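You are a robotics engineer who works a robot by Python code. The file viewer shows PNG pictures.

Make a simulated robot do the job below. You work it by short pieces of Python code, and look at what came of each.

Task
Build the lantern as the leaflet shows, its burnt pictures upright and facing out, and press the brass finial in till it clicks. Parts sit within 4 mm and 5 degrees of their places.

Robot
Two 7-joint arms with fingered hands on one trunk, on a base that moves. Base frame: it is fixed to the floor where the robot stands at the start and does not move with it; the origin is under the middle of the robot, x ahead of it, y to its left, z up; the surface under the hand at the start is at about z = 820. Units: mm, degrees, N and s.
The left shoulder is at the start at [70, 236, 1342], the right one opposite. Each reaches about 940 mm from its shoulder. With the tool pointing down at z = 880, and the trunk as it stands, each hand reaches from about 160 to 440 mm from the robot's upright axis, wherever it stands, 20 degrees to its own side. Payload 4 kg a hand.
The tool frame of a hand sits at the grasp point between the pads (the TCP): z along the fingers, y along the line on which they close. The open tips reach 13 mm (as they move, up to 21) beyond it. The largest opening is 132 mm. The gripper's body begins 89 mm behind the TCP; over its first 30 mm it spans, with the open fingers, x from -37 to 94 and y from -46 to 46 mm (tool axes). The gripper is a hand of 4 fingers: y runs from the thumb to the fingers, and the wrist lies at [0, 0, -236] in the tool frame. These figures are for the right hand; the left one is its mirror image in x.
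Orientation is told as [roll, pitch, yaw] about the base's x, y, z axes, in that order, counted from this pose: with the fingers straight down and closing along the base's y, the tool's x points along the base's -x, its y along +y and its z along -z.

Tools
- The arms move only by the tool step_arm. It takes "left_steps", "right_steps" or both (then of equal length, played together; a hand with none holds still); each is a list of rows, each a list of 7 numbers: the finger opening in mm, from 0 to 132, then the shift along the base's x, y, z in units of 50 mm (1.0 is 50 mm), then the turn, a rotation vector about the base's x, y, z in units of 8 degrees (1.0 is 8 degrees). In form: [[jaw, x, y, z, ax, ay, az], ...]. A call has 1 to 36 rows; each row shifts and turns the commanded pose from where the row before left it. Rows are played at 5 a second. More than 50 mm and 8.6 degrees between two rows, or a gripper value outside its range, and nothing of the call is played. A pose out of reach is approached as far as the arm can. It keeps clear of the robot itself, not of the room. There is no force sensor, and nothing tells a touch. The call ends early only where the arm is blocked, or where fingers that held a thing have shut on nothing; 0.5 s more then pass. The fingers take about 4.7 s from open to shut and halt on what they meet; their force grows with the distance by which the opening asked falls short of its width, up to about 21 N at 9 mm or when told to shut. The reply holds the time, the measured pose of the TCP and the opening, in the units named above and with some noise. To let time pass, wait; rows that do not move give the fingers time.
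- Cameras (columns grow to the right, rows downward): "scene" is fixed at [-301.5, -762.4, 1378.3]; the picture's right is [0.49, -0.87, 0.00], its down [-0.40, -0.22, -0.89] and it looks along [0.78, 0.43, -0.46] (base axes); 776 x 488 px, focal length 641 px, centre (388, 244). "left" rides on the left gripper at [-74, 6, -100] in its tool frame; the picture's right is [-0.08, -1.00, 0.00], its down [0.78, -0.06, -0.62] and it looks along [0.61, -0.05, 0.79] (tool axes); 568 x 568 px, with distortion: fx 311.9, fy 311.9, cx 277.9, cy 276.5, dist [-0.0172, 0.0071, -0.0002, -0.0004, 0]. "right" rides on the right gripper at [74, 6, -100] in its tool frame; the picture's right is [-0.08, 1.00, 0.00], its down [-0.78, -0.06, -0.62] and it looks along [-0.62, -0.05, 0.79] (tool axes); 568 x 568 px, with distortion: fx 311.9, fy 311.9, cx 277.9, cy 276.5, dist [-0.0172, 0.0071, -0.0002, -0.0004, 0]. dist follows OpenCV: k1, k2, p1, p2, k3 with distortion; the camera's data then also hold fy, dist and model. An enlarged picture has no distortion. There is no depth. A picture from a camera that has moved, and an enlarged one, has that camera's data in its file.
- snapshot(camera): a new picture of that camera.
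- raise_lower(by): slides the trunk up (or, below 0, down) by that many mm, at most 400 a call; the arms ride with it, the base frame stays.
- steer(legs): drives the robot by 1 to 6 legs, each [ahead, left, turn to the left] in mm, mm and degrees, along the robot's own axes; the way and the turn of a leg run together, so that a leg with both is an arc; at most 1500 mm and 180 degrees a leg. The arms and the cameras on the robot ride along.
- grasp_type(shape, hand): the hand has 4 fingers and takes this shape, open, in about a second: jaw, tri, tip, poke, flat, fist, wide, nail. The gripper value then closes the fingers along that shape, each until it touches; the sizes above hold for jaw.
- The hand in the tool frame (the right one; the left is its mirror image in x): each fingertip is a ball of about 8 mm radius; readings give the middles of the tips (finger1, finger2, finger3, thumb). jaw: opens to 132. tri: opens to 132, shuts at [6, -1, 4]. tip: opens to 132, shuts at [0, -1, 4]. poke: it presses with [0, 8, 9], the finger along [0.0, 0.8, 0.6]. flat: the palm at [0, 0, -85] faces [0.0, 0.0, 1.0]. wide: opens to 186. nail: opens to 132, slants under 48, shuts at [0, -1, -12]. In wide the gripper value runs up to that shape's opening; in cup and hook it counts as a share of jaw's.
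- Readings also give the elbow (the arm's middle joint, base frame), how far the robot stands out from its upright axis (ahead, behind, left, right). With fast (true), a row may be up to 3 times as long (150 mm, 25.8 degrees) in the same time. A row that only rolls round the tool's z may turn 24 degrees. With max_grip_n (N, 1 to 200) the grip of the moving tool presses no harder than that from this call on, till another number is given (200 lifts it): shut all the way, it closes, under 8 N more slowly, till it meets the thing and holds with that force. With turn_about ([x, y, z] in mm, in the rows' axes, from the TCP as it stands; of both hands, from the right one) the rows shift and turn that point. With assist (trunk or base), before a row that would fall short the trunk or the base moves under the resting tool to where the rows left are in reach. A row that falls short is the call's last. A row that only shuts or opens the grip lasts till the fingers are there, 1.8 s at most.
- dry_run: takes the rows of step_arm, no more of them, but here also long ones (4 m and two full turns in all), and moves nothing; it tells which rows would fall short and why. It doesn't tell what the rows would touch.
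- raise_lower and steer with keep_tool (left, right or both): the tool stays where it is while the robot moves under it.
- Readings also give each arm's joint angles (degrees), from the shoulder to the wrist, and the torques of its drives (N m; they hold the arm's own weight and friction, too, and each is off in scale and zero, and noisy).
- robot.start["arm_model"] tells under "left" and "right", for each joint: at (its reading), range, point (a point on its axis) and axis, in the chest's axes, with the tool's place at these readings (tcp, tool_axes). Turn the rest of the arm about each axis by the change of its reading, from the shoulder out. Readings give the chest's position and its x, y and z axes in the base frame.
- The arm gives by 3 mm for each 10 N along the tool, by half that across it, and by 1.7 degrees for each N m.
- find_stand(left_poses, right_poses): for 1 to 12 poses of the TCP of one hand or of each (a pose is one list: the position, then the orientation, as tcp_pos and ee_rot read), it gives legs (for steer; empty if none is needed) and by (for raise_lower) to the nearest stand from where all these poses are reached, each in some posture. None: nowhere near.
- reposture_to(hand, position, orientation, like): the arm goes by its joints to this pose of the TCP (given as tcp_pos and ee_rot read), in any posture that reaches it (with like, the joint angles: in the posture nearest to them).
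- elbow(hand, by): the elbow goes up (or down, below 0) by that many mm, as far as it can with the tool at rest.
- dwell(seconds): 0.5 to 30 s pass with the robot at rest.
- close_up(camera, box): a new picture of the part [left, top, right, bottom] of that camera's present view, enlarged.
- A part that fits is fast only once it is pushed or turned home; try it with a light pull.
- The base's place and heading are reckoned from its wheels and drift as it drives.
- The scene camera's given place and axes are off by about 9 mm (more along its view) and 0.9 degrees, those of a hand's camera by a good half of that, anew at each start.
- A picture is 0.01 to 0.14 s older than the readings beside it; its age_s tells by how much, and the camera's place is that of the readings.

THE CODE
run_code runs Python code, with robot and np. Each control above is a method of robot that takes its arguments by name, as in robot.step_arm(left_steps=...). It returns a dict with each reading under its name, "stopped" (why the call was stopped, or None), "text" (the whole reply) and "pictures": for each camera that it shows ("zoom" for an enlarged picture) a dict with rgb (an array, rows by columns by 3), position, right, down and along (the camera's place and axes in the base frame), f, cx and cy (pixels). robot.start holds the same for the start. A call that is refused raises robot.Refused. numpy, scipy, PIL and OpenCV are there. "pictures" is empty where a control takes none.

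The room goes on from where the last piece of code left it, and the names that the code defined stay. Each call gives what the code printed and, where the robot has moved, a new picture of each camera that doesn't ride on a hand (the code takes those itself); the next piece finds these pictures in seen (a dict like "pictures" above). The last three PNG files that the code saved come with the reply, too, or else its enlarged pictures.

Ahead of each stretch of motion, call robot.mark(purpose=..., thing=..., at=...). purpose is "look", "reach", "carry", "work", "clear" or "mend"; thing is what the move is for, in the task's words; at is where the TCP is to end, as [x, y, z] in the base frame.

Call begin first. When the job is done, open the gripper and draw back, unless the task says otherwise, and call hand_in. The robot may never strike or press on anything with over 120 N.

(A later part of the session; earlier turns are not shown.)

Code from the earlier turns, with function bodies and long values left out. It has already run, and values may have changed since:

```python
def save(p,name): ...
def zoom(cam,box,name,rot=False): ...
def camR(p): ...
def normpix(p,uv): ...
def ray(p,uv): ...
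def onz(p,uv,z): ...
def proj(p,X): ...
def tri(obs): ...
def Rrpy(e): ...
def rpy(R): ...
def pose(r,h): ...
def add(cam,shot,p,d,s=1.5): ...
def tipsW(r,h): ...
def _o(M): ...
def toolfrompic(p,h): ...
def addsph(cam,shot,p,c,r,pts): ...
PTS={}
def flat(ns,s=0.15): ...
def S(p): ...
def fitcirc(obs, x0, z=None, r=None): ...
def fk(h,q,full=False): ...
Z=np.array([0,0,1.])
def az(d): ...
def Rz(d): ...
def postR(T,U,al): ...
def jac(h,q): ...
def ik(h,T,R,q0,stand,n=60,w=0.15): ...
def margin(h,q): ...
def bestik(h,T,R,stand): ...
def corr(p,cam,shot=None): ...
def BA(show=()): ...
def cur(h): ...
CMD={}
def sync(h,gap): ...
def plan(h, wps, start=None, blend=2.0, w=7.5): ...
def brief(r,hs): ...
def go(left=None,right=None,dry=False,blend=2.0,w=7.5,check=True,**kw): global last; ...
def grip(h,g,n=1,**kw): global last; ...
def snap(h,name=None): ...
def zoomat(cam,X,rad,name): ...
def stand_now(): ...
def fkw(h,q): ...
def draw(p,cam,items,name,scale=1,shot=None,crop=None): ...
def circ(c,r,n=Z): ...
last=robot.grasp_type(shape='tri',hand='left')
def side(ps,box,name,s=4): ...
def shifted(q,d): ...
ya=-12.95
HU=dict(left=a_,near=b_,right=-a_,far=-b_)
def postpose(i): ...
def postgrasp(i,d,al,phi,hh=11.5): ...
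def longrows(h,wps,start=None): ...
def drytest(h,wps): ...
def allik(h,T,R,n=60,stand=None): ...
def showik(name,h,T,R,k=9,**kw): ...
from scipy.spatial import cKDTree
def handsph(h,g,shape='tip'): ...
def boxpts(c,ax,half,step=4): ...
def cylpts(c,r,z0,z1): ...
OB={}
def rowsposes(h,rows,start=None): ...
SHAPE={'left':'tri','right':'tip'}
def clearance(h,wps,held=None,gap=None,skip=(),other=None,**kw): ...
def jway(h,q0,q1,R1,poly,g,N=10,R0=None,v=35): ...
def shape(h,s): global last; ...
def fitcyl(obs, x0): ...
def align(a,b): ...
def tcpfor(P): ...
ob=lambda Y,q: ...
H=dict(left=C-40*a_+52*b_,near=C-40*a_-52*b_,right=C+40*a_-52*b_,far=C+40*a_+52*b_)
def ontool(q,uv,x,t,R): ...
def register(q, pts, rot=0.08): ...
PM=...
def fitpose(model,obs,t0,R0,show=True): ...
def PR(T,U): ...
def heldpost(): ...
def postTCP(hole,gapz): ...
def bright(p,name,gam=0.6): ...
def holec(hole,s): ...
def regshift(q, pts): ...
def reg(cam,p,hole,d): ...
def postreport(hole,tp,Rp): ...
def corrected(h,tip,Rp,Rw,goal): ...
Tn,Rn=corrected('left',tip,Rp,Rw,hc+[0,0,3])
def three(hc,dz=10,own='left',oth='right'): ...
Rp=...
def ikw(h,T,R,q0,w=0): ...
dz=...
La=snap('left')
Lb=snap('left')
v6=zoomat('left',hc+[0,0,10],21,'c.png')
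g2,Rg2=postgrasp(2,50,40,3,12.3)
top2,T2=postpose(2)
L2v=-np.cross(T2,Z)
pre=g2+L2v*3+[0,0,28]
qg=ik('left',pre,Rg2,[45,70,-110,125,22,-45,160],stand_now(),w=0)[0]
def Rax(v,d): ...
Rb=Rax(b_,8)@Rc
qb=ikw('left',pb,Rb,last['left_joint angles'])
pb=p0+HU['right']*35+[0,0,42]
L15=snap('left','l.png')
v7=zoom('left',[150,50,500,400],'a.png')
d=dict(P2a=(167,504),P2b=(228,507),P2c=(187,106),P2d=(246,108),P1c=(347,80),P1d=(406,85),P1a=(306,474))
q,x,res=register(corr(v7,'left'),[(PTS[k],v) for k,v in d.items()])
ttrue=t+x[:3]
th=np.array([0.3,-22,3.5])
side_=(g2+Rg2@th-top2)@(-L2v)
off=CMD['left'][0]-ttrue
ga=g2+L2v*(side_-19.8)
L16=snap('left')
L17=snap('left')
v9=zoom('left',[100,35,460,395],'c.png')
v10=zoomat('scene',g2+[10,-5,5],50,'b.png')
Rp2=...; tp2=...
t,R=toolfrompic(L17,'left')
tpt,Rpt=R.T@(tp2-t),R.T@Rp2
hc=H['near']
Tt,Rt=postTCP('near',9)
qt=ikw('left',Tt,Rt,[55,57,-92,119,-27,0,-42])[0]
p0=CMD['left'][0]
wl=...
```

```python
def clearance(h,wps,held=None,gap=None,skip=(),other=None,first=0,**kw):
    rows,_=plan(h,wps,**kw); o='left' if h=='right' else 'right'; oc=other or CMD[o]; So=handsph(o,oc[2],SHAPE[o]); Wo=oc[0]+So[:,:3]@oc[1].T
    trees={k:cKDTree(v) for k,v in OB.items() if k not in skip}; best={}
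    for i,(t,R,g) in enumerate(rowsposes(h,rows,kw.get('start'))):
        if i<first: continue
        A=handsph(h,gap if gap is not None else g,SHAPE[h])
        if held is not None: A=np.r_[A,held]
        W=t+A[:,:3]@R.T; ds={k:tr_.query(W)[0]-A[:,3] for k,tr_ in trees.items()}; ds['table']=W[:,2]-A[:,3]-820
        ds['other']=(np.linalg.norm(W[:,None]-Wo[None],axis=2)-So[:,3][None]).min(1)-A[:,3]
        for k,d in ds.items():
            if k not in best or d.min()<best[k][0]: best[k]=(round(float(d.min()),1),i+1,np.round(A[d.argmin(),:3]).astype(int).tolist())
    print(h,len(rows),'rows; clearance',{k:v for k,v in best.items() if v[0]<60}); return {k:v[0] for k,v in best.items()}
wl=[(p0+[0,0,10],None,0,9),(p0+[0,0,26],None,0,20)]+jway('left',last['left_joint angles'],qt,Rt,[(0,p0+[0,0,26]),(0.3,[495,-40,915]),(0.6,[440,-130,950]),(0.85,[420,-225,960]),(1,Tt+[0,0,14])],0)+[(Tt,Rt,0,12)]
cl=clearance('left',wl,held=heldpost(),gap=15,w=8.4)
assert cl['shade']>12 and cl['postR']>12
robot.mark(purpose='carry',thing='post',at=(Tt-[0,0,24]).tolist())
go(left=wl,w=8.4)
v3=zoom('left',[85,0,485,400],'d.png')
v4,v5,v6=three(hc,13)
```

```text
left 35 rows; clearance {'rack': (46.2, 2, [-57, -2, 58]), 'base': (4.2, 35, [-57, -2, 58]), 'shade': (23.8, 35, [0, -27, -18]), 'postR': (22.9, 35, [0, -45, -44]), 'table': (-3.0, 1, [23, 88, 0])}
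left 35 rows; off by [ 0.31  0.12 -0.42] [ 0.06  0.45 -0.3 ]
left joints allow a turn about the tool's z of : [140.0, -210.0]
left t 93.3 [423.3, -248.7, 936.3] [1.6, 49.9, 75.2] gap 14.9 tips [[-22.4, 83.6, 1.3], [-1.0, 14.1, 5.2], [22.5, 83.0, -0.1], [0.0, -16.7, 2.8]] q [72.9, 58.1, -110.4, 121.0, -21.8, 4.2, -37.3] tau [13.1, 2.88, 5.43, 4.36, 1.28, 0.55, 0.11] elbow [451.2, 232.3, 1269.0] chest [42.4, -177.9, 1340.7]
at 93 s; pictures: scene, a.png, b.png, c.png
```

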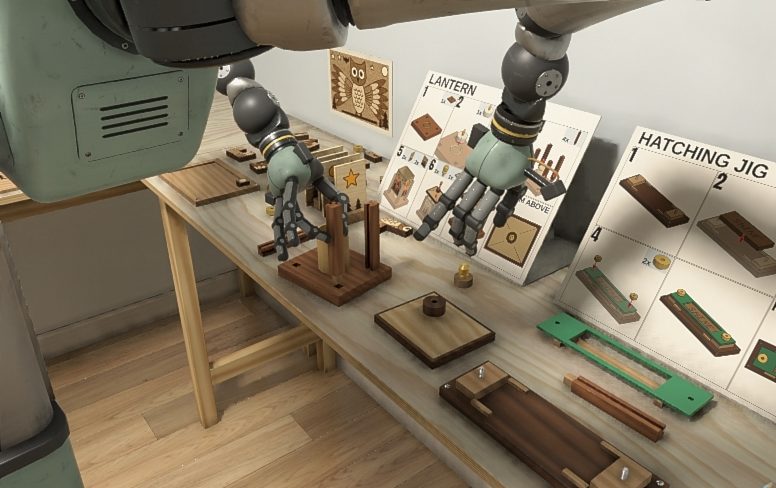

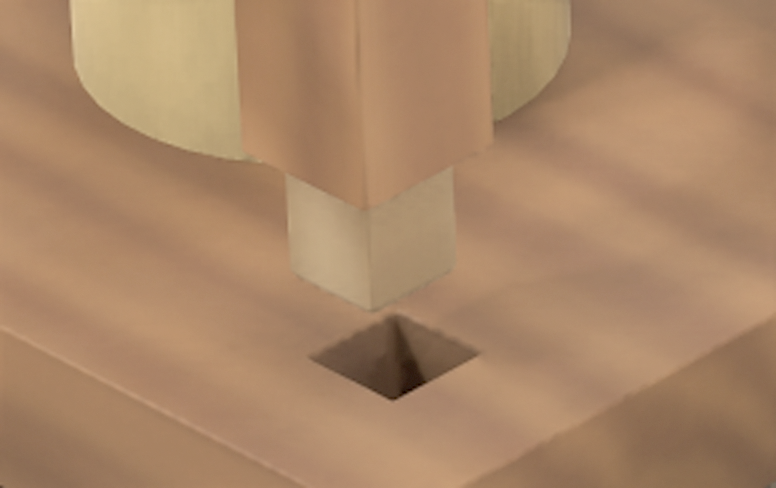

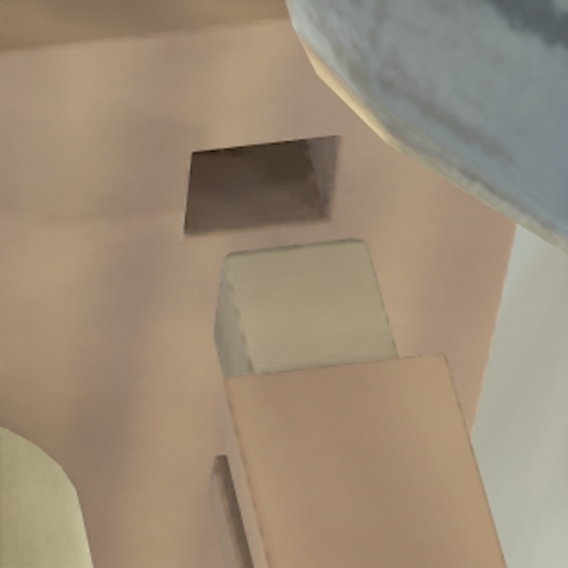

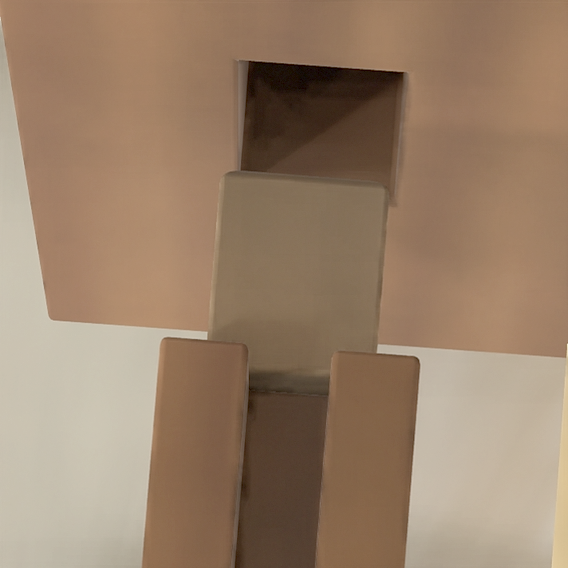

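View /workdir/runs/start0/d.png

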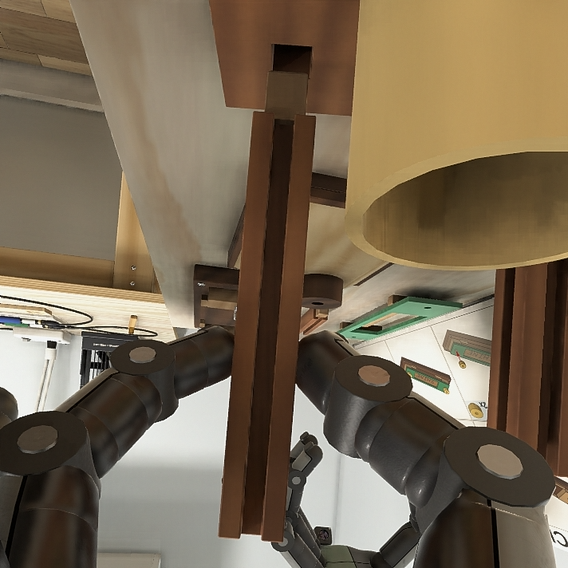

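```python
fs=reg('scene',v4,'near',{'--':(393,401),'-+':(307,358),'+-':(482,353),'++':(394,311)})
fr=reg('right',v5,'near',{'+-':(191,153),'--':(341,134),'-+':(331,220),'++':(182,238)})
fl=reg('left',v6,'near',{'-+':(235,59),'++':(409,72),'+-':(398,207)})
tp,Rp=fitpose(PM,[(fs(v4),dict(c0=(364,210),c=(241,152),d0=(494,146),e0=(372,313),e=(292,270),f0=(456,268))),(fr(v5),dict(d0=(226,378),c0=(444,353),f0=(226,255),e0=(365,238))),(fl(v6),dict(c=(161,337),d=(420,356),e=(223,169),f=(389,184))),(fl(v3),dict(a=(218,537),b=(283,542)))],hc+[0,0,144],PR(-Z,HU['near']))
tip,Rw=postreport('near',tp,Rp)
Tn,Rn=corrected('left',tip,Rp,Rw,hc+[0,0,2.5])
go(left=[(Tn,Rn,0,6)],blend=1)
v4,v5,v6=three(hc)
```

```text
scene shift [-0.01  0.1   0.08]
right shift [ 0.19 -1.26 -1.79]
left shift [-1.67  1.08 -0.84]
res [[-0.6, 1.2], [-0.0, -0.4], [-2.2, -2.6], [-0.6, 1.3], [-0.4, 4.9], [-1.1, 1.4], [-1.1, 1.7], [2.0, 1.0], [-1.8, -0.6], [-0.6, -0.4], [3.6, -0.1], [-1.0, 0.7], [2.4, 2.3], [-1.4, -0.2], [0.8, -1.6], [-0.1, -1.4]]
tip off a,b,z [-0.59  1.88  8.81] turn about a,b,z [-0.33 -0.36 -0.01]
left 3 rows; off by [-0.16  0.4  -0.54] [ 0.32 -0.07 -0.33]
left joints allow a turn about the tool's z of : [140.0, -210.0]
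left t 94.4 [423.4, -251.0, 929.9] [1.5, 49.2, 75.1] gap 14.9 tips [[-23.5, 84.1, 1.1], [-1.0, 14.1, 5.2], [22.5, 83.0, -0.1], [0.0, -16.7, 2.8]] q [72.6, 57.1, -110.4, 120.3, -21.9, 3.6, -37.2] tau [12.24, 3.65, 5.51, 3.47, 1.22, 0.64, 0.09] elbow [452.9, 225.1, 1267.8] chest [42.4, -178.0, 1340.7]
at 94 s; pictures: scene, a.png, b.png, c.png
```

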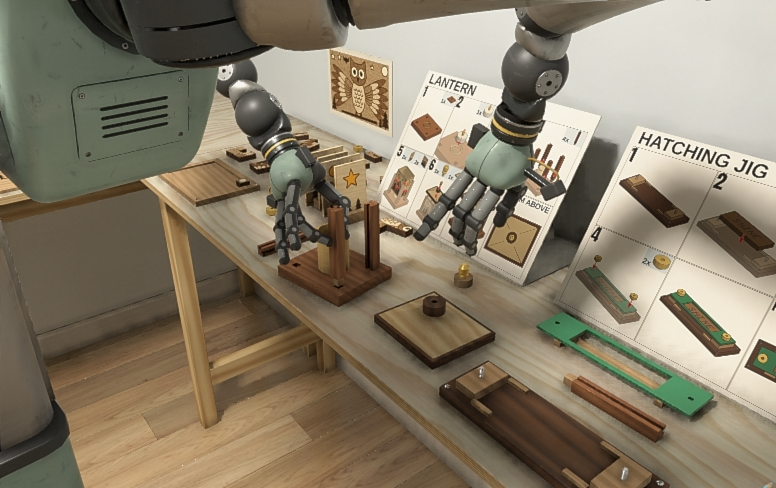

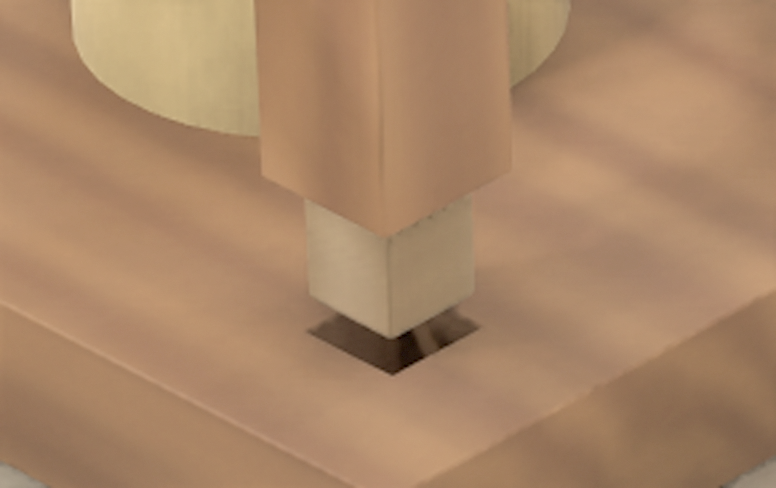

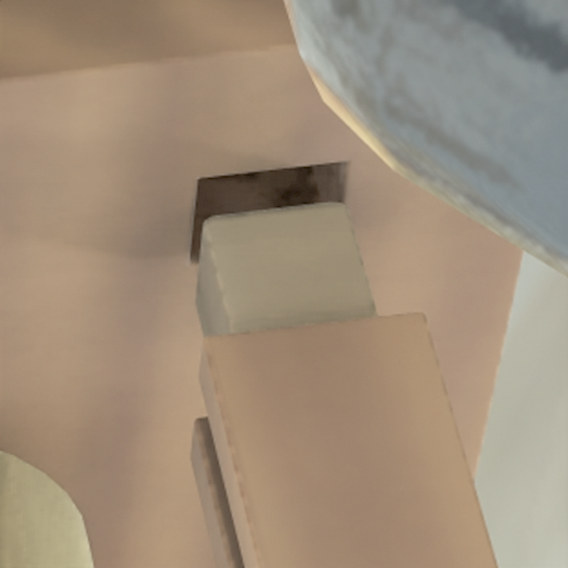

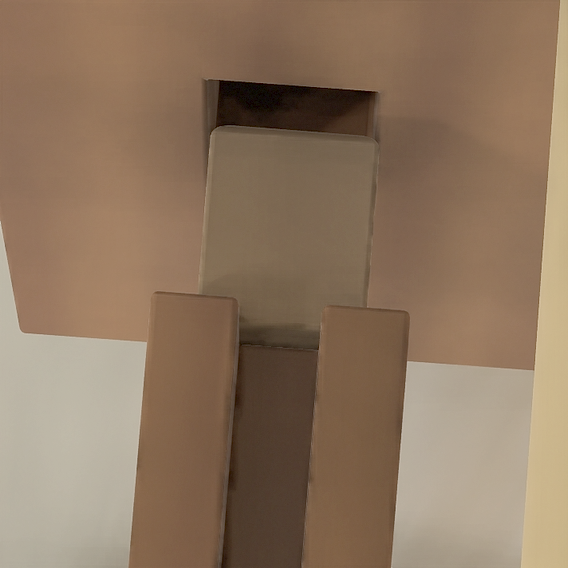

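```python
fs=reg('scene',v4,'near',{'--':(393,376),'-+':(305,332),'+-':(482,327)})
fr=reg('right',v5,'near',{'+-':(197,180),'--':(348,161),'++':(189,264)})
fl=reg('left',v6,'near',{'-+':(203,78),'++':(380,92)})
tp,Rp=fitpose(PM,[(fs(v4),dict(c0=(385,237),c=(261,177),d0=(513,171),e0=(391,340),e=(309,296),f0=(476,293))),(fr(v5),dict(d0=(203,337),c0=(424,312),f0=(202,217),e0=(343,200))),(fl(v6),dict(c=(151,291),d=(409,311),e=(212,124),f=(379,138)))],hc+[0,0,137],Rw)
tip,Rw=postreport('near',tp,Rp)
dl=np.r_[(hc-tip)[:2],0]; assert np.linalg.norm(dl)<0.8
p0=CMD['left'][0]; dz=tip[2]-hc[2]+14.5+2.0
robot.mark(purpose='work',thing='post',at=(p0-[0,0,dz]).tolist())
La=snap('left')
go(left=[(p0+dl+[0,0,-1.5],None,0,3),(p0+dl+[0,0,-dz],None,0,4)],blend=1)
Lb=snap('left'); side([La,Lb],[170,0,400,400],'b.png',2)
v4=zoomat('scene',hc+[0,0,10],22,'a.png'); bright(v4,'a.png')
```

```text
scene shift [-0.07  0.15  0.05]
right shift [ 0.1  -1.22 -1.72]
left shift [ 0.32 -0.23  0.16]
res [[-0.1, 2.0], [1.3, -0.9], [-0.3, -0.3], [-0.3, -0.2], [1.9, 2.2], [-2.1, 1.6], [0.4, 1.0], [-1.0, -0.1], [1.3, 1.0], [-0.5, 0.9], [2.8, -0.1], [-1.9, 0.1], [3.1, 0.6], [-2.4, -0.5]]
tip off a,b,z [0.57 0.63 2.9 ] turn about a,b,z [ 0.76 -0.4  -0.01]
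Traceback (most recent call last):
  File "code73", line 7, in <module>
    dl=np.r_[(hc-tip)[:2],0]; assert np.linalg.norm(dl)<0.8
                                     ^^^^^^^^^^^^^^^^^^^^^^
AssertionError
at 94 s; pictures: none, as the robot has not moved
```

```python
p0=CMD['left'][0]; dz=tip[2]-hc[2]+14.5+2.0
robot.mark(purpose='work',thing='post',at=(p0-[0,0,dz]).tolist())
La=snap('left')
go(left=[(p0+dl+[0,0,-1.5],None,0,2),(p0+dl+[0,0,-dz],None,0,4)],blend=1)
Lb=snap('left'); side([La,Lb],[170,0,400,400],'b.png',2)
v4=zoomat('scene',hc+[0,0,10],22,'a.png'); bright(v4,'a.png')
```

```text
left 7 rows; off by [1.54 0.39 0.86] [ 0.14  0.05 -0.21]
left joints allow a turn about the tool's z of : [140.0, -220.0]
left t 96.1 [424.4, -251.5, 911.9] [1.6, 49.4, 75.3] gap 15.4 tips [[-23.5, 84.1, 1.1], [-1.0, 14.1, 5.2], [22.5, 83.0, -0.1], [0.0, -16.7, 2.8]] q [70.3, 56.0, -110.8, 117.9, -20.3, 3.9, -39.1] tau [12.28, 2.47, 4.86, 4.03, 0.95, 0.3, 0.07] elbow [451.2, 218.4, 1258.5] chest [42.3, -177.8, 1340.8]
at 96 s; pictures: scene, b.png, a.png
```

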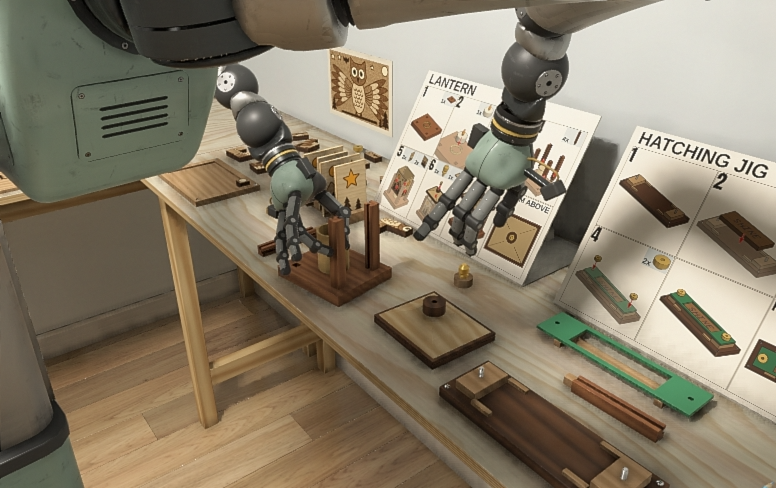

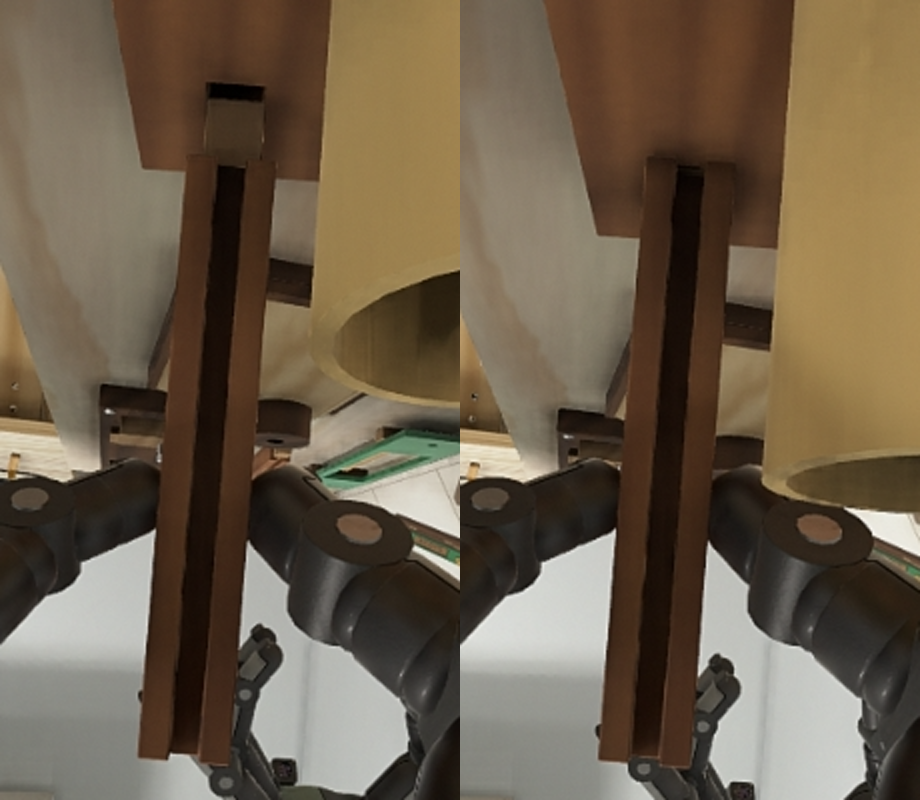

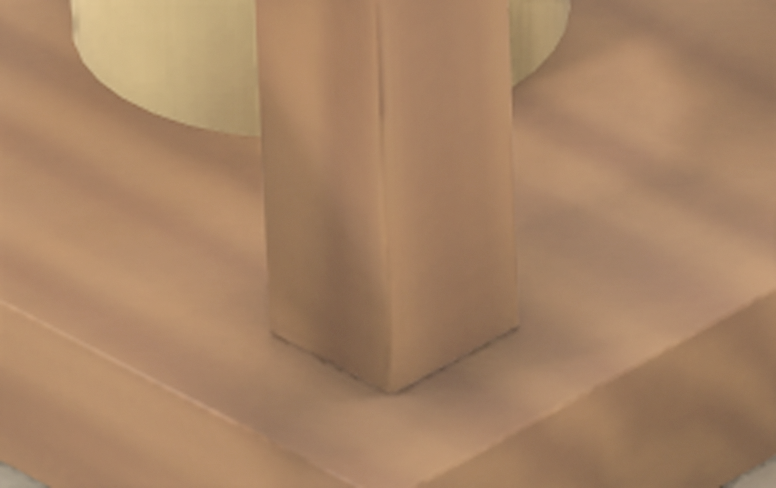

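```python
OB['postN']=boxpts(H['near']+[0,0,60],Rz(ya),np.array([9,9,60.]),3)
g1,Rg1=postgrasp(1,48,41,3,12.3); top1,T1=postpose(1); L1v=-np.cross(T1,Z)
sync('left',0); p0=CMD['left'][0]; pb=p0+HU['near']*35+[0,0,32]
pre=g1+[0,0,26]
qg=ikw('left',pre,Rg1,[45,65,-112,127,32,-60,158])[0]; print(qg)
wl=[(pb,None,28,20)]+jway('left',last['left_joint angles'],qg,Rg1,[(0,pb),(0.3,[450,-150,950]),(0.6,[490,-95,925]),(0.85,[505,-72,885]),(1,pre)],28)
cl=clearance('left',wl,w=8.4,first=3)
assert cl['shade']>8 and cl['postN']>8 and cl['rack']>12
robot.mark(purpose='clear',thing='post',at=pb.tolist())
grip('left',28)
robot.mark(purpose='reach',thing='post',at=g1.tolist())
go(left=wl,w=8.4)
L15=snap('left','l.png')
v7=zoom('left',[150,50,500,400],'a.png')
```

```text
[  45.44   64.53 -112.28  128.99   34.91  -62.07  154.78]
left 34 rows; clearance {'rack': (59.7, 26, [-23, 88, 0]), 'base': (40.6, 34, [0, -32, -18]), 'shade': (16.7, 7, [0, -24, 4]), 'postR': (46.3, 4, [0, -24, 4]), 'postN': (23.9, 4, [0, 22, 5]), 'table': (20.9, 34, [23, 88, 0])}
left joints allow a turn about the tool's z of : [140.0, -220.0]
left t 98.2 [423.3, -251.5, 910.0] [1.6, 49.4, 75.3] gap 27.6 tips [[-23.0, 101.0, -11.1], [-0.3, 22.2, 4.6], [23.0, 102.1, -12.2], [-0.8, -24.6, 3.3]] q [70.2, 56.0, -110.9, 117.8, -20.2, 4.0, -39.3] tau [12.51, 3.65, 4.75, 3.88, 1.17, 0.62, 0.03] elbow [452.8, 221.2, 1256.4] chest [42.4, -178.0, 1340.7]
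left 34 rows; off by [ 0.26 -0.02 -1.67] [ 0.11  0.21 -0.2 ]
left joints allow a turn about the tool's z of : [340.0, -20.0]
left t 105.5 [512.3, -70.1, 859.7] [4.0, -40.7, -22.8] gap 27.6 tips [[-23.0, 101.0, -11.1], [-0.3, 22.2, 4.6], [22.7, 103.0, -11.9], [0.7, -23.0, 2.9]] q [42.6, 65.4, -109.5, 129.0, 34.8, -61.0, 153.5] tau [7.66, 6.47, 2.86, 6.31, 0.82, 0.18, 0.03] elbow [374.7, 278.8, 1208.9] chest [41.9, -177.6, 1340.6]
at 105 s; pictures: scene, l.png, a.png
```

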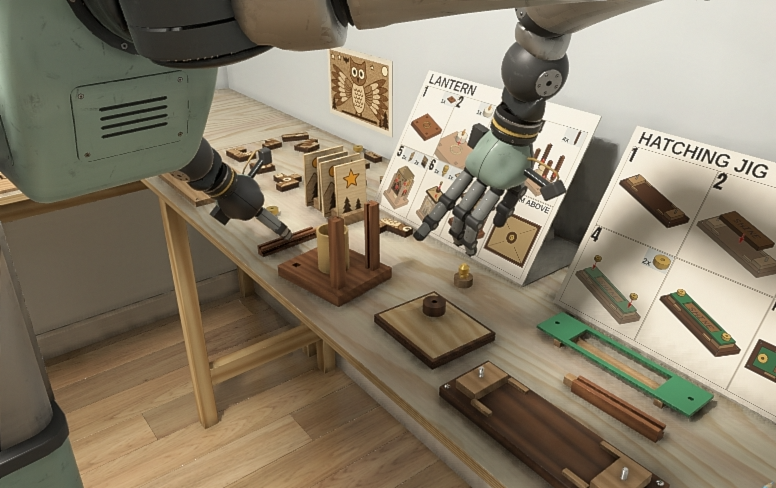

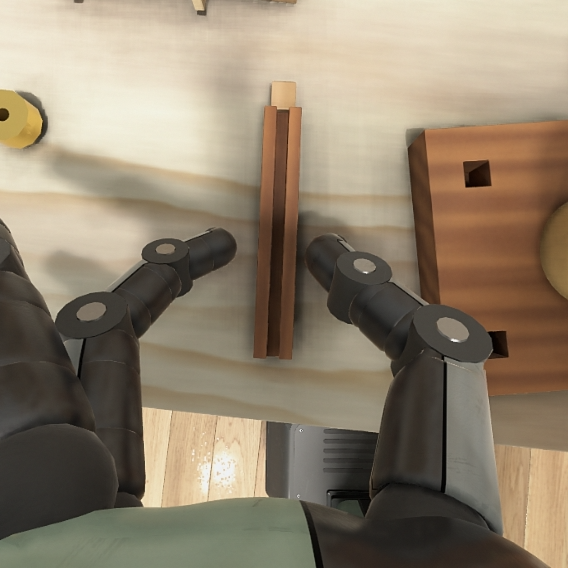

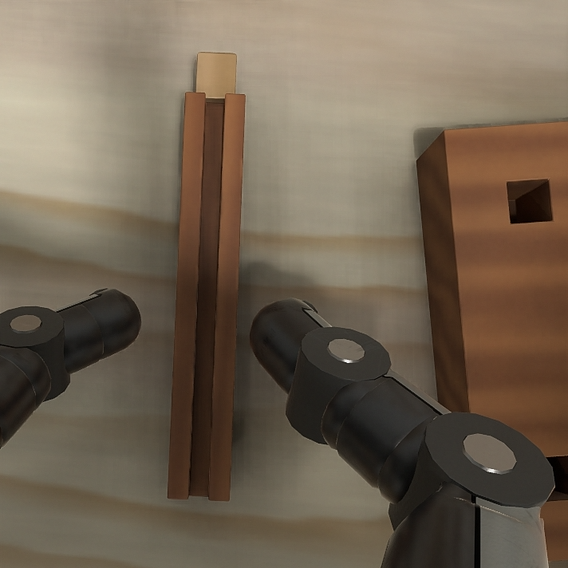

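```python
d=dict(P1a=(167,498),P1b=(229,501),P1c=(185,92),P1d=(245,95),Bfar=(443,131),Hfar=(529.5,201))
q,x,res=register(corr(v7,'left'),[(PTS[k],v) for k,v in d.items()]); print(x,res.tolist())
t,R=toolfrompic(L15,'left'); ttrue=t+x[:3]; off=CMD['left'][0]-ttrue; print(off)
tpt,Rpt=Rg1.T@(top1-g1),Rg1.T@PR(T1,Z)
hc=H['left']; Tt,Rt=postTCP('left',9); print(Tt,rpy(Rt))
qt=ikw('left',Tt,Rt,[90,10,-135,72,-72,57,-124]); print(qt); qt=qt[0]
print(ikw('left',Tt-[0,0,26],Rt,qt))
p0=CMD['left'][0]
wl=jway('left',last['left_joint angles'],qt,Rt,[(0,p0),(0.25,[490,-50,920]),(0.55,[450,-85,950]),(0.85,[445,-140,958]),(1,Tt+[0,0,14])],0)+[(Tt,Rt,0,12),(Tt-[0,0,26],Rt,0,26)]
for w in wl:
    if w[1] is not None: print(w[0],w[1][:,2],w[1]@Rpt[:,2])
cl=clearance('left',wl,held=heldpost(),gap=15,w=12.5)
go(left=wl,dry=True,w=12.5);
```

```text
[-1.28  1.74  0.62 -0.01  0.01 -0.09] [[-1.7, -0.8], [-3.4, -0.3], [1.9, 1.0], [0.5, 0.6], [1.1, -0.5], [1.3, 0.4]]
[ 0.21 -2.35  1.04]
[ 451.93 -157.24  938.59] [  0.    49.   -15.95]
(array([  93.74,    9.27, -136.27,   74.38,  -74.2 ,   59.13, -126.88]), np.float64(1.3409724673491522e-13), array([413.1 , 273.  ,   0.84]))
(array([  90.63,    7.69, -137.8 ,   70.75,  -72.64,   58.93, -127.6 ]), np.float64(4.1959301811674816e-13), array([413.39, 264.  , -18.52]))
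[503.23 -62.05 884.82] [ 0.55 -0.41 -0.73] [ 0.52 -0.85 -0.03]
[494.41 -54.02 908.27] [ 0.39 -0.57 -0.72] [-0.09 -0.98 -0.18]
[483.33 -55.83 925.  ] [ 0.18 -0.65 -0.74] [-0.58 -0.7  -0.41]
[470.  -67.5 935. ] [-0.05 -0.63 -0.77] [-0.75 -0.22 -0.62]
[456.67 -79.17 945.  ] [-0.26 -0.53 -0.81] [-0.61  0.23 -0.76]
[449.17 -94.17 951.33] [-0.42 -0.36 -0.83] [-0.3   0.46 -0.83]
[ 447.5 -112.5  954. ] [-0.54 -0.16 -0.82] [-0.02  0.48 -0.88]
[ 445.83 -130.83  956.67] [-0.62  0.02 -0.78] [ 0.12  0.36 -0.93]
[ 447.31 -145.75  956.2 ] [-0.68  0.15 -0.72] [ 0.11  0.19 -0.98]
[ 451.93 -157.24  952.59] [-0.73  0.21 -0.66] [ 0. -0. -1.]
[ 451.93 -157.24  938.59] [-0.73  0.21 -0.66] [ 0. -0. -1.]
[ 451.93 -157.24  912.59] [-0.73  0.21 -0.66] [ 0. -0. -1.]
left 32 rows; clearance {'rack': (35.5, 1, [-58, 0, 59]), 'base': (-7.0, 31, [-58, 0, 59]), 'shade': (0.5, 32, [0, -27, -18]), 'postR': (41.7, 31, [0, -45, -44]), 'postN': (38.9, 31, [0, -45, -44]), 'table': (-2.3, 32, [-58, 0, 59])}
32 rows; every row is in reach
left fingertips at the last pose, as now bent (base frame): [[501.0, -66.0, 901.0], [454.0, -135.0, 908.0], [474.0, -56.0, 936.0], [443.0, -178.0, 909.0]]
at 105 s; pictures: scene
```

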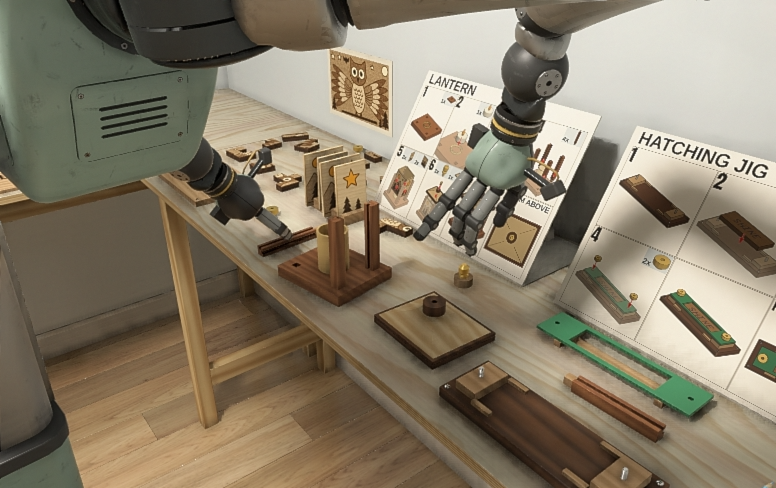

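```python
off=off*[1,0.6,0.7]
go(left=[(g1+off+[0,0,8],Rg1,28,12),(g1+off,Rg1,28,8)],blend=1.2)
L16=snap('left')
grip('left',0,max_grip_n=10)
L17=snap('left'); side([L16,L17],[170,30,450,400],'a.png',2)
v9=zoom('left',[100,35,460,395],'c.png')
v10=zoomat('scene',g1+[10,-5,5],50,'b.png')
```

```text
left 4 rows; off by [ 0.35  0.09 -0.1 ] [ 0.    0.14 -0.27]
left joints allow a turn about the tool's z of : [340.0, -20.0]
left t 106.5 [512.6, -71.4, 836.0] [3.9, -40.8, -22.8] gap 27.6 tips [[-23.0, 101.0, -11.1], [-0.3, 22.2, 4.6], [22.7, 103.0, -11.9], [0.7, -23.0, 2.9]] q [40.6, 62.8, -109.7, 124.9, 36.8, -59.1, 153.3] tau [6.46, 7.09, 2.5, 4.8, 0.45, -0.1, 0.03] elbow [375.5, 271.6, 1195.7] chest [42.0, -177.4, 1341.7]
left joints allow a turn about the tool's z of : [340.0, -20.0]
left t 108.0 [512.5, -71.5, 835.8] [3.8, -40.8, -22.7] gap 14.9 tips [[-23.5, 93.7, -4.0], [-0.4, 12.4, 4.0], [23.3, 94.5, -5.8], [0.3, -18.3, 3.1]] q [40.5, 62.8, -109.7, 124.9, 36.6, -59.0, 153.4] tau [6.71, 6.58, 1.88, 5.73, 0.58, -0.14, -0.1] elbow [375.5, 271.6, 1195.7] chest [41.9, -177.6, 1341.7]
at 108 s; pictures: scene, a.png, c.png, b.png
```

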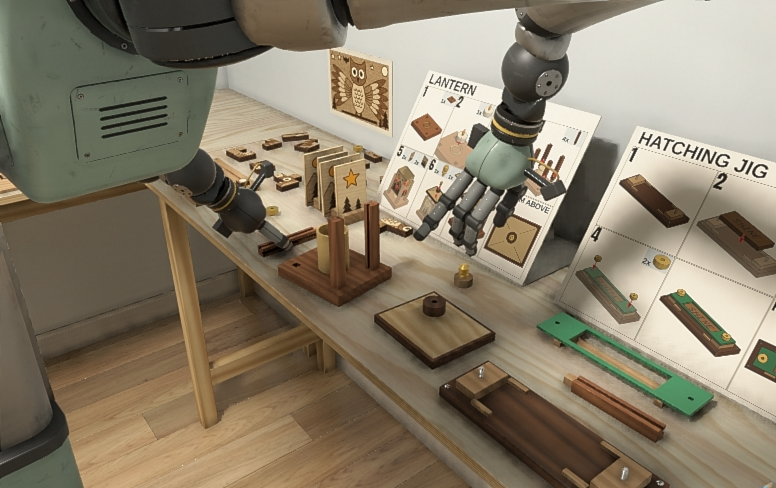

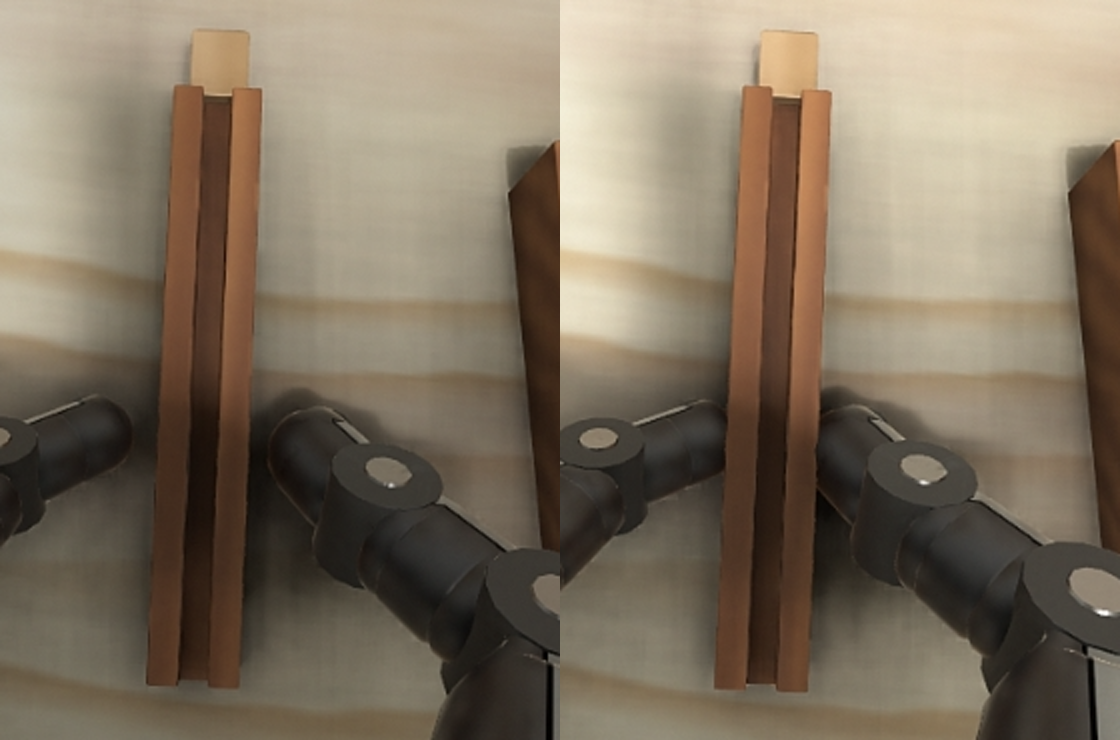

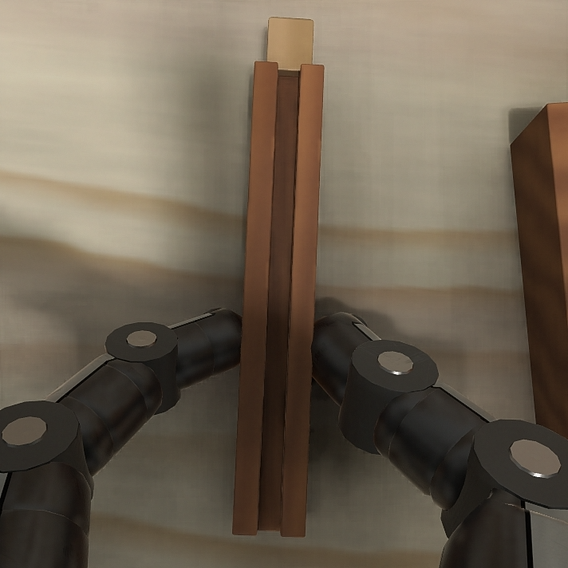

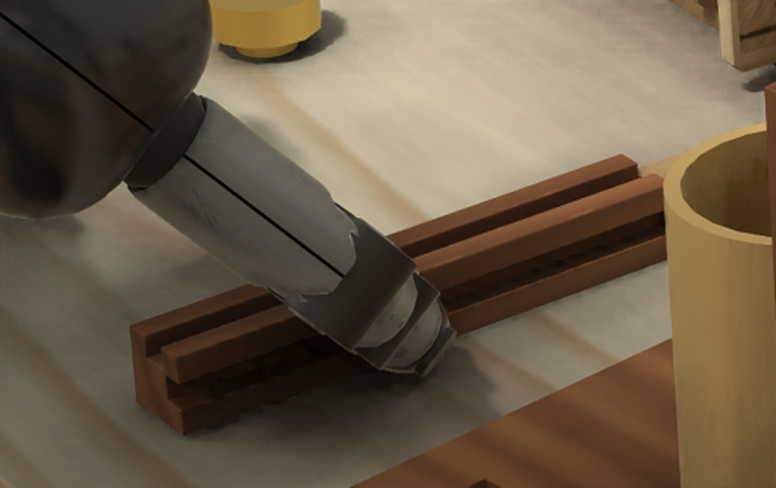

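```python
tp2,Rp2=fitpose(PM,[(corr(v9,'left'),dict(a=(232,534),b=(305,538),c=(254,61),d=(325,65))),(S(v10),dict(a=(129,326),b=(176,355),c=(622,154),b0=(184,437),a0=(137,404)))],top1,PR(T1,Z))
t,R=toolfrompic(L17,'left'); tpt,Rpt=R.T@(tp2-t),R.T@Rp2; print(tpt,Rpt)
sync('left',0); Tt,Rt=postTCP('left',9)
p0=CMD['left'][0]
wl=[(p0+[0,0,10],None,0,9),(p0+[0,0,26],None,0,20)]+jway('left',last['left_joint angles'],qt,Rt,[(0,p0+[0,0,26]),(0.25,[490,-50,920]),(0.55,[450,-85,950]),(0.85,[445,-140,958]),(1,Tt+[0,0,14])],0)+[(Tt,Rt,0,12)]
cl=clearance('left',wl,held=heldpost(),gap=15,w=11.5)
assert cl['shade']>12 and cl['postN']>12 and cl['rack']>12
robot.mark(purpose='carry',thing='post',at=(Tt-[0,0,24]).tolist())
go(left=wl,w=11.5,fast=True)
v3=zoom('left',[85,0,485,400],'d.png')
v4,v5,v6=three(hc,13)
```

```text
res [[-0.4, 1.1], [-2.0, 0.7], [1.2, 3.0], [-1.0, 1.7], [0.9, 0.0], [0.2, 1.6], [0.4, -2.7], [1.0, -2.1], [1.9, -0.2]]
[ 39.33  -2.86 -24.31] [[-0.65 -0.05 -0.76]
 [ 0.06 -1.    0.01]
 [-0.76 -0.04  0.65]]
left 35 rows; clearance {'rack': (33.9, 1, [-58, -2, 59]), 'base': (4.3, 35, [-58, -2, 59]), 'shade': (25.3, 35, [0, -17, 4]), 'postR': (43.7, 35, [0, -45, -44]), 'postN': (41.4, 35, [0, -45, -44]), 'table': (-2.3, 1, [23, 88, 0])}
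left 35 rows; off by [-1.44 -0.57 -1.72] [ 0.17 -0.02  0.16]
left joints allow a turn about the tool's z of : [50.0, -300.0]
left t 115.4 [451.7, -155.9, 936.3] [-0.6, 49.3, -16.8] gap 13.0 tips [[-22.6, 81.3, 1.9], [-0.5, 14.4, 5.7], [23.1, 81.4, 1.4], [0.3, -18.3, 3.1]] q [93.7, 10.4, -135.9, 75.7, -73.8, 58.2, -127.0] tau [22.34, 1.82, 3.46, -1.84, -0.68, 0.62, 0.17] elbow [517.6, -43.5, 1340.9] chest [43.0, -178.2, 1342.5]
at 115 s; pictures: scene, a.png, b.png, c.png
```

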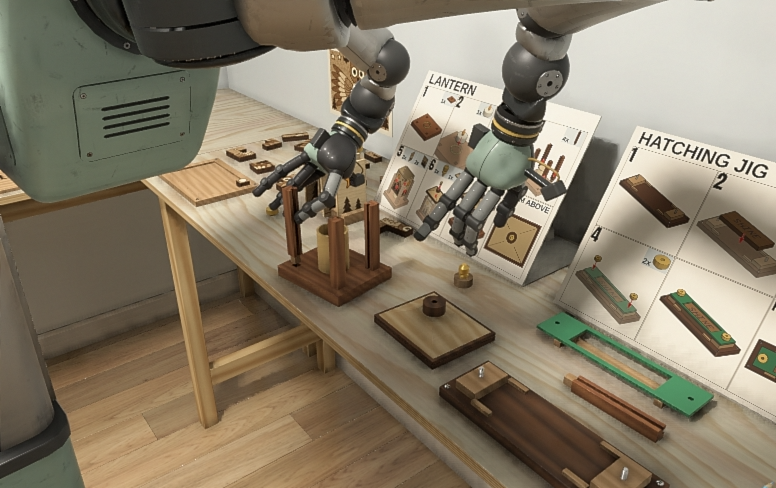

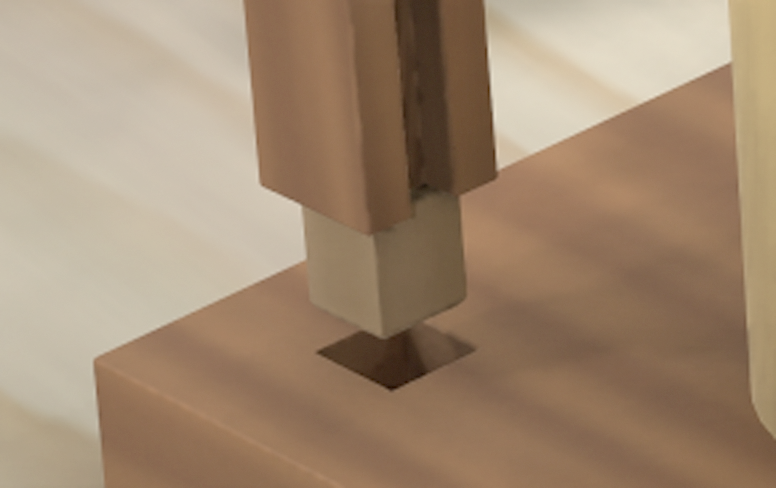

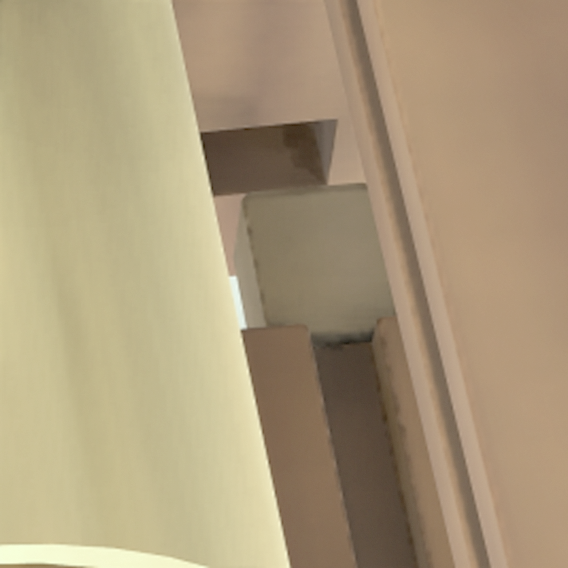

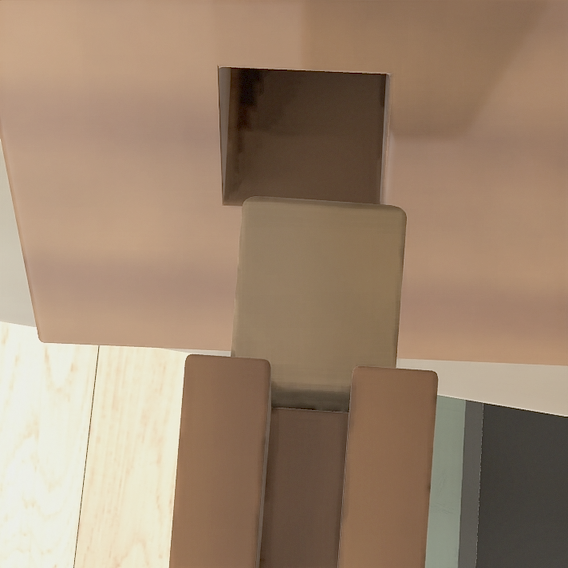

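View /workdir/runs/start0/d.png

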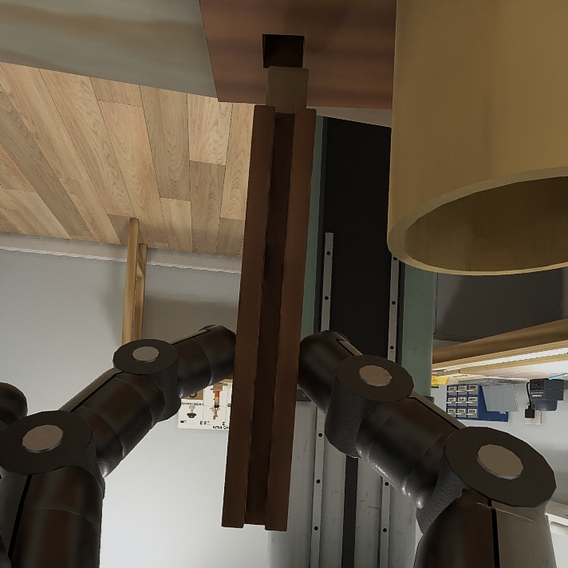

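```python
fs=reg('scene',v4,'left',{'--':(391,391),'-+':(315,352),'+-':(477,350)})
fr=reg('right',v5,'left',{'--':(337,119),'-+':(327,185)})
fl=reg('left',v6,'left',{'++':(218,66),'+-':(391,74),'-+':(222,204)})
tp,Rp=fitpose(PM,[(fs(v4),dict(d0=(368,236),c0=(260,184),d=(497,177),f0=(382,339),e0=(310,303),f=(468,300))),(fr(v5),dict(f=(242,195))),(fl(v6),dict(c=(185,354),d=(438,371),e=(243,195),f=(408,206))),(fl(v3),dict(a=(221,526),b=(286,531)))],hc+[0,0,144],PR(-Z,HU['left']))
tip,Rw=postreport('left',tp,Rp)
Tn,Rn=corrected('left',tip,Rp,Rw,hc+[0,0,2.5])
go(left=[(Tn,Rn,0,6)],blend=1)
v4,v5,v6=three(hc)
```

```text
scene shift [ 0.03 -0.02  0.02]
right shift [ 0.54 -0.13 -0.19]
left shift [ 1.13  0.66 -1.07]
res [[0.1, -1.4], [-0.3, 0.0], [0.2, -0.1], [0.1, -1.1], [1.3, 1.3], [-1.9, -0.5], [0.2, 1.1], [4.5, -0.9], [-1.6, -0.8], [4.6, 0.6], [-3.2, 0.4], [1.0, -3.1], [-0.1, -3.2]]
tip off a,b,z [-2.12 -2.01  7.09] turn about a,b,z [-1.44  0.75 -0.21]
left 2 rows; off by [-0.29 -1.53 -1.56] [ 0.14 -0.25 -0.08]
left joints allow a turn about the tool's z of : [50.0, -300.0]
left t 116.4 [453.7, -157.3, 932.0] [1.7, 48.4, -15.1] gap 13.0 tips [[-23.2, 84.0, 2.1], [-0.5, 14.4, 5.7], [22.3, 83.8, 1.2], [0.3, -18.3, 3.1]] q [93.3, 9.7, -135.9, 75.3, -73.8, 57.0, -125.7] tau [21.57, 1.05, 3.78, -1.3, -0.63, 0.55, 0.15] elbow [516.1, -44.7, 1337.3] chest [42.9, -178.4, 1342.5]
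at 116 s; pictures: scene, a.png, b.png, c.png
```

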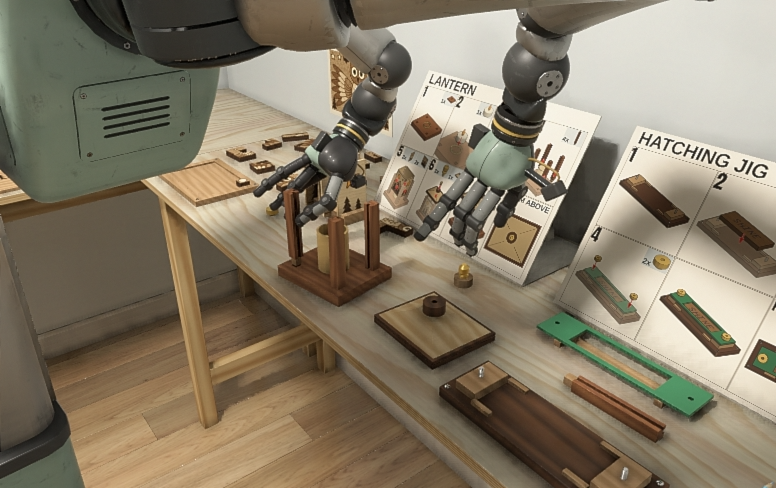

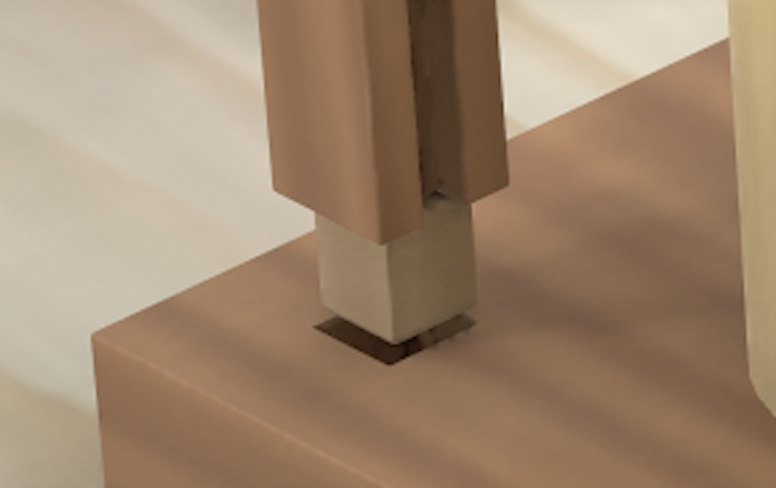

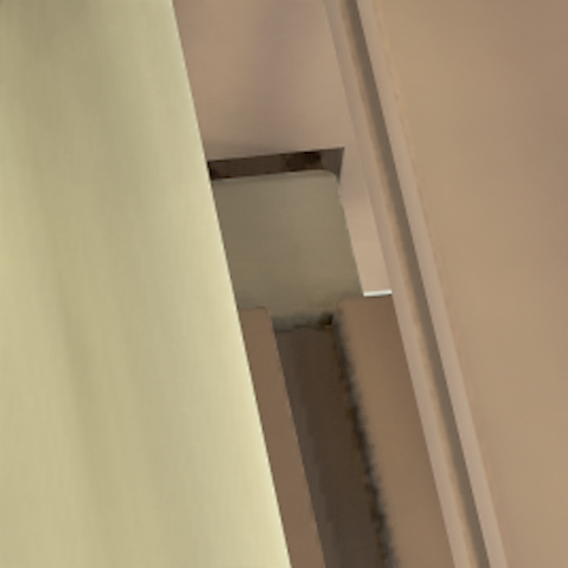

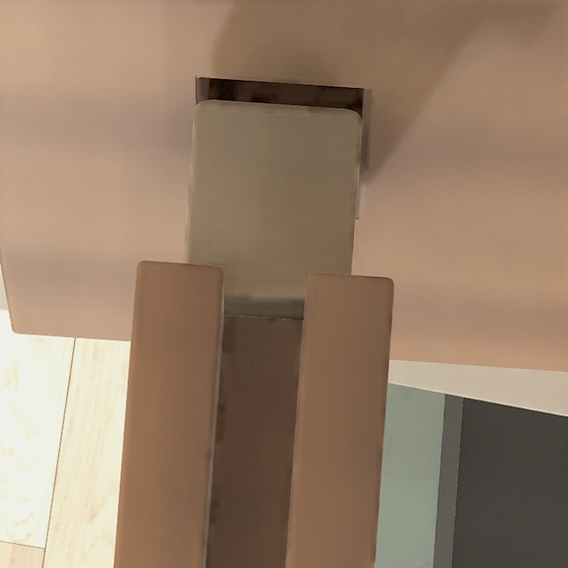

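```python
fs=reg('scene',v4,'left',{'--':(389,366),'-+':(312,327),'+-':(477,324)})
fr=reg('right',v5,'left',{'--':(345,147)})
fl=reg('left',v6,'left',{'++':(195,75),'+-':(372,89),'--':(362,219)})
tp,Rp=fitpose(PM,[(fs(v4),dict(d0=(381,246),c0=(273,191),d=(509,184),f0=(394,346),e0=(322,308),f=(478,306))),(fr(v5),dict(f0=(335,170))),(fl(v6),dict(c=(137,260),d=(394,278),e=(194,98),f=(362,110)))],hc+[0,0,137],Rw)
tip,Rw=postreport('left',tp,Rp)
dl=np.r_[(hc-tip)[:2],0]; assert np.linalg.norm(dl)<1.6
p0=CMD['left'][0]; dz=tip[2]-hc[2]+14.5+1.8
robot.mark(purpose='work',thing='post',at=(p0-[0,0,dz]).tolist())
La=snap('left')
go(left=[(p0+dl+[0,0,-0.8],None,0,1.5),(p0+dl+[0,0,-dz],None,0,4)],blend=1)
Lb=snap('left'); side([La,Lb],[170,0,400,400],'b.png',2)
v4=zoomat('scene',hc+[0,0,10],22,'a.png'); bright(v4,'a.png')
```

```text
scene shift [-0.04  0.03 -0.02]
right shift [ 0.63 -0.1  -0.13]
left shift [-0.44 -0.8   0.27]
res [[-0.3, -1.1], [-1.8, 0.0], [-1.2, 0.4], [-0.6, -1.6], [0.0, 0.7], [-1.9, -1.7], [-2.1, -0.2], [2.4, 0.2], [-0.4, -1.0], [5.9, 0.5], [-0.4, -1.0]]
tip off a,b,z [0.87 0.14 1.39] turn about a,b,z [ 0.03 -0.15  0.28]
left 7 rows; off by [-1.91 -1.28 -0.97] [ 0.14 -0.25 -0.08]
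left joints allow a turn about the tool's z of : [50.0, -300.0]
left t 118.3 [451.2, -157.0, 914.9] [1.7, 48.4, -15.1] gap 13.1 tips [[-23.2, 84.0, 2.1], [-0.5, 14.4, 5.7], [22.3, 83.8, 1.2], [0.3, -18.3, 3.1]] q [91.3, 9.0, -136.6, 73.4, -72.7, 56.5, -125.8] tau [20.74, 0.36, 2.9, -1.46, -0.5, 0.45, 0.09] elbow [515.7, -50.6, 1330.1] chest [42.7, -178.3, 1342.5]
at 118 s; pictures: scene, b.png, a.png
```

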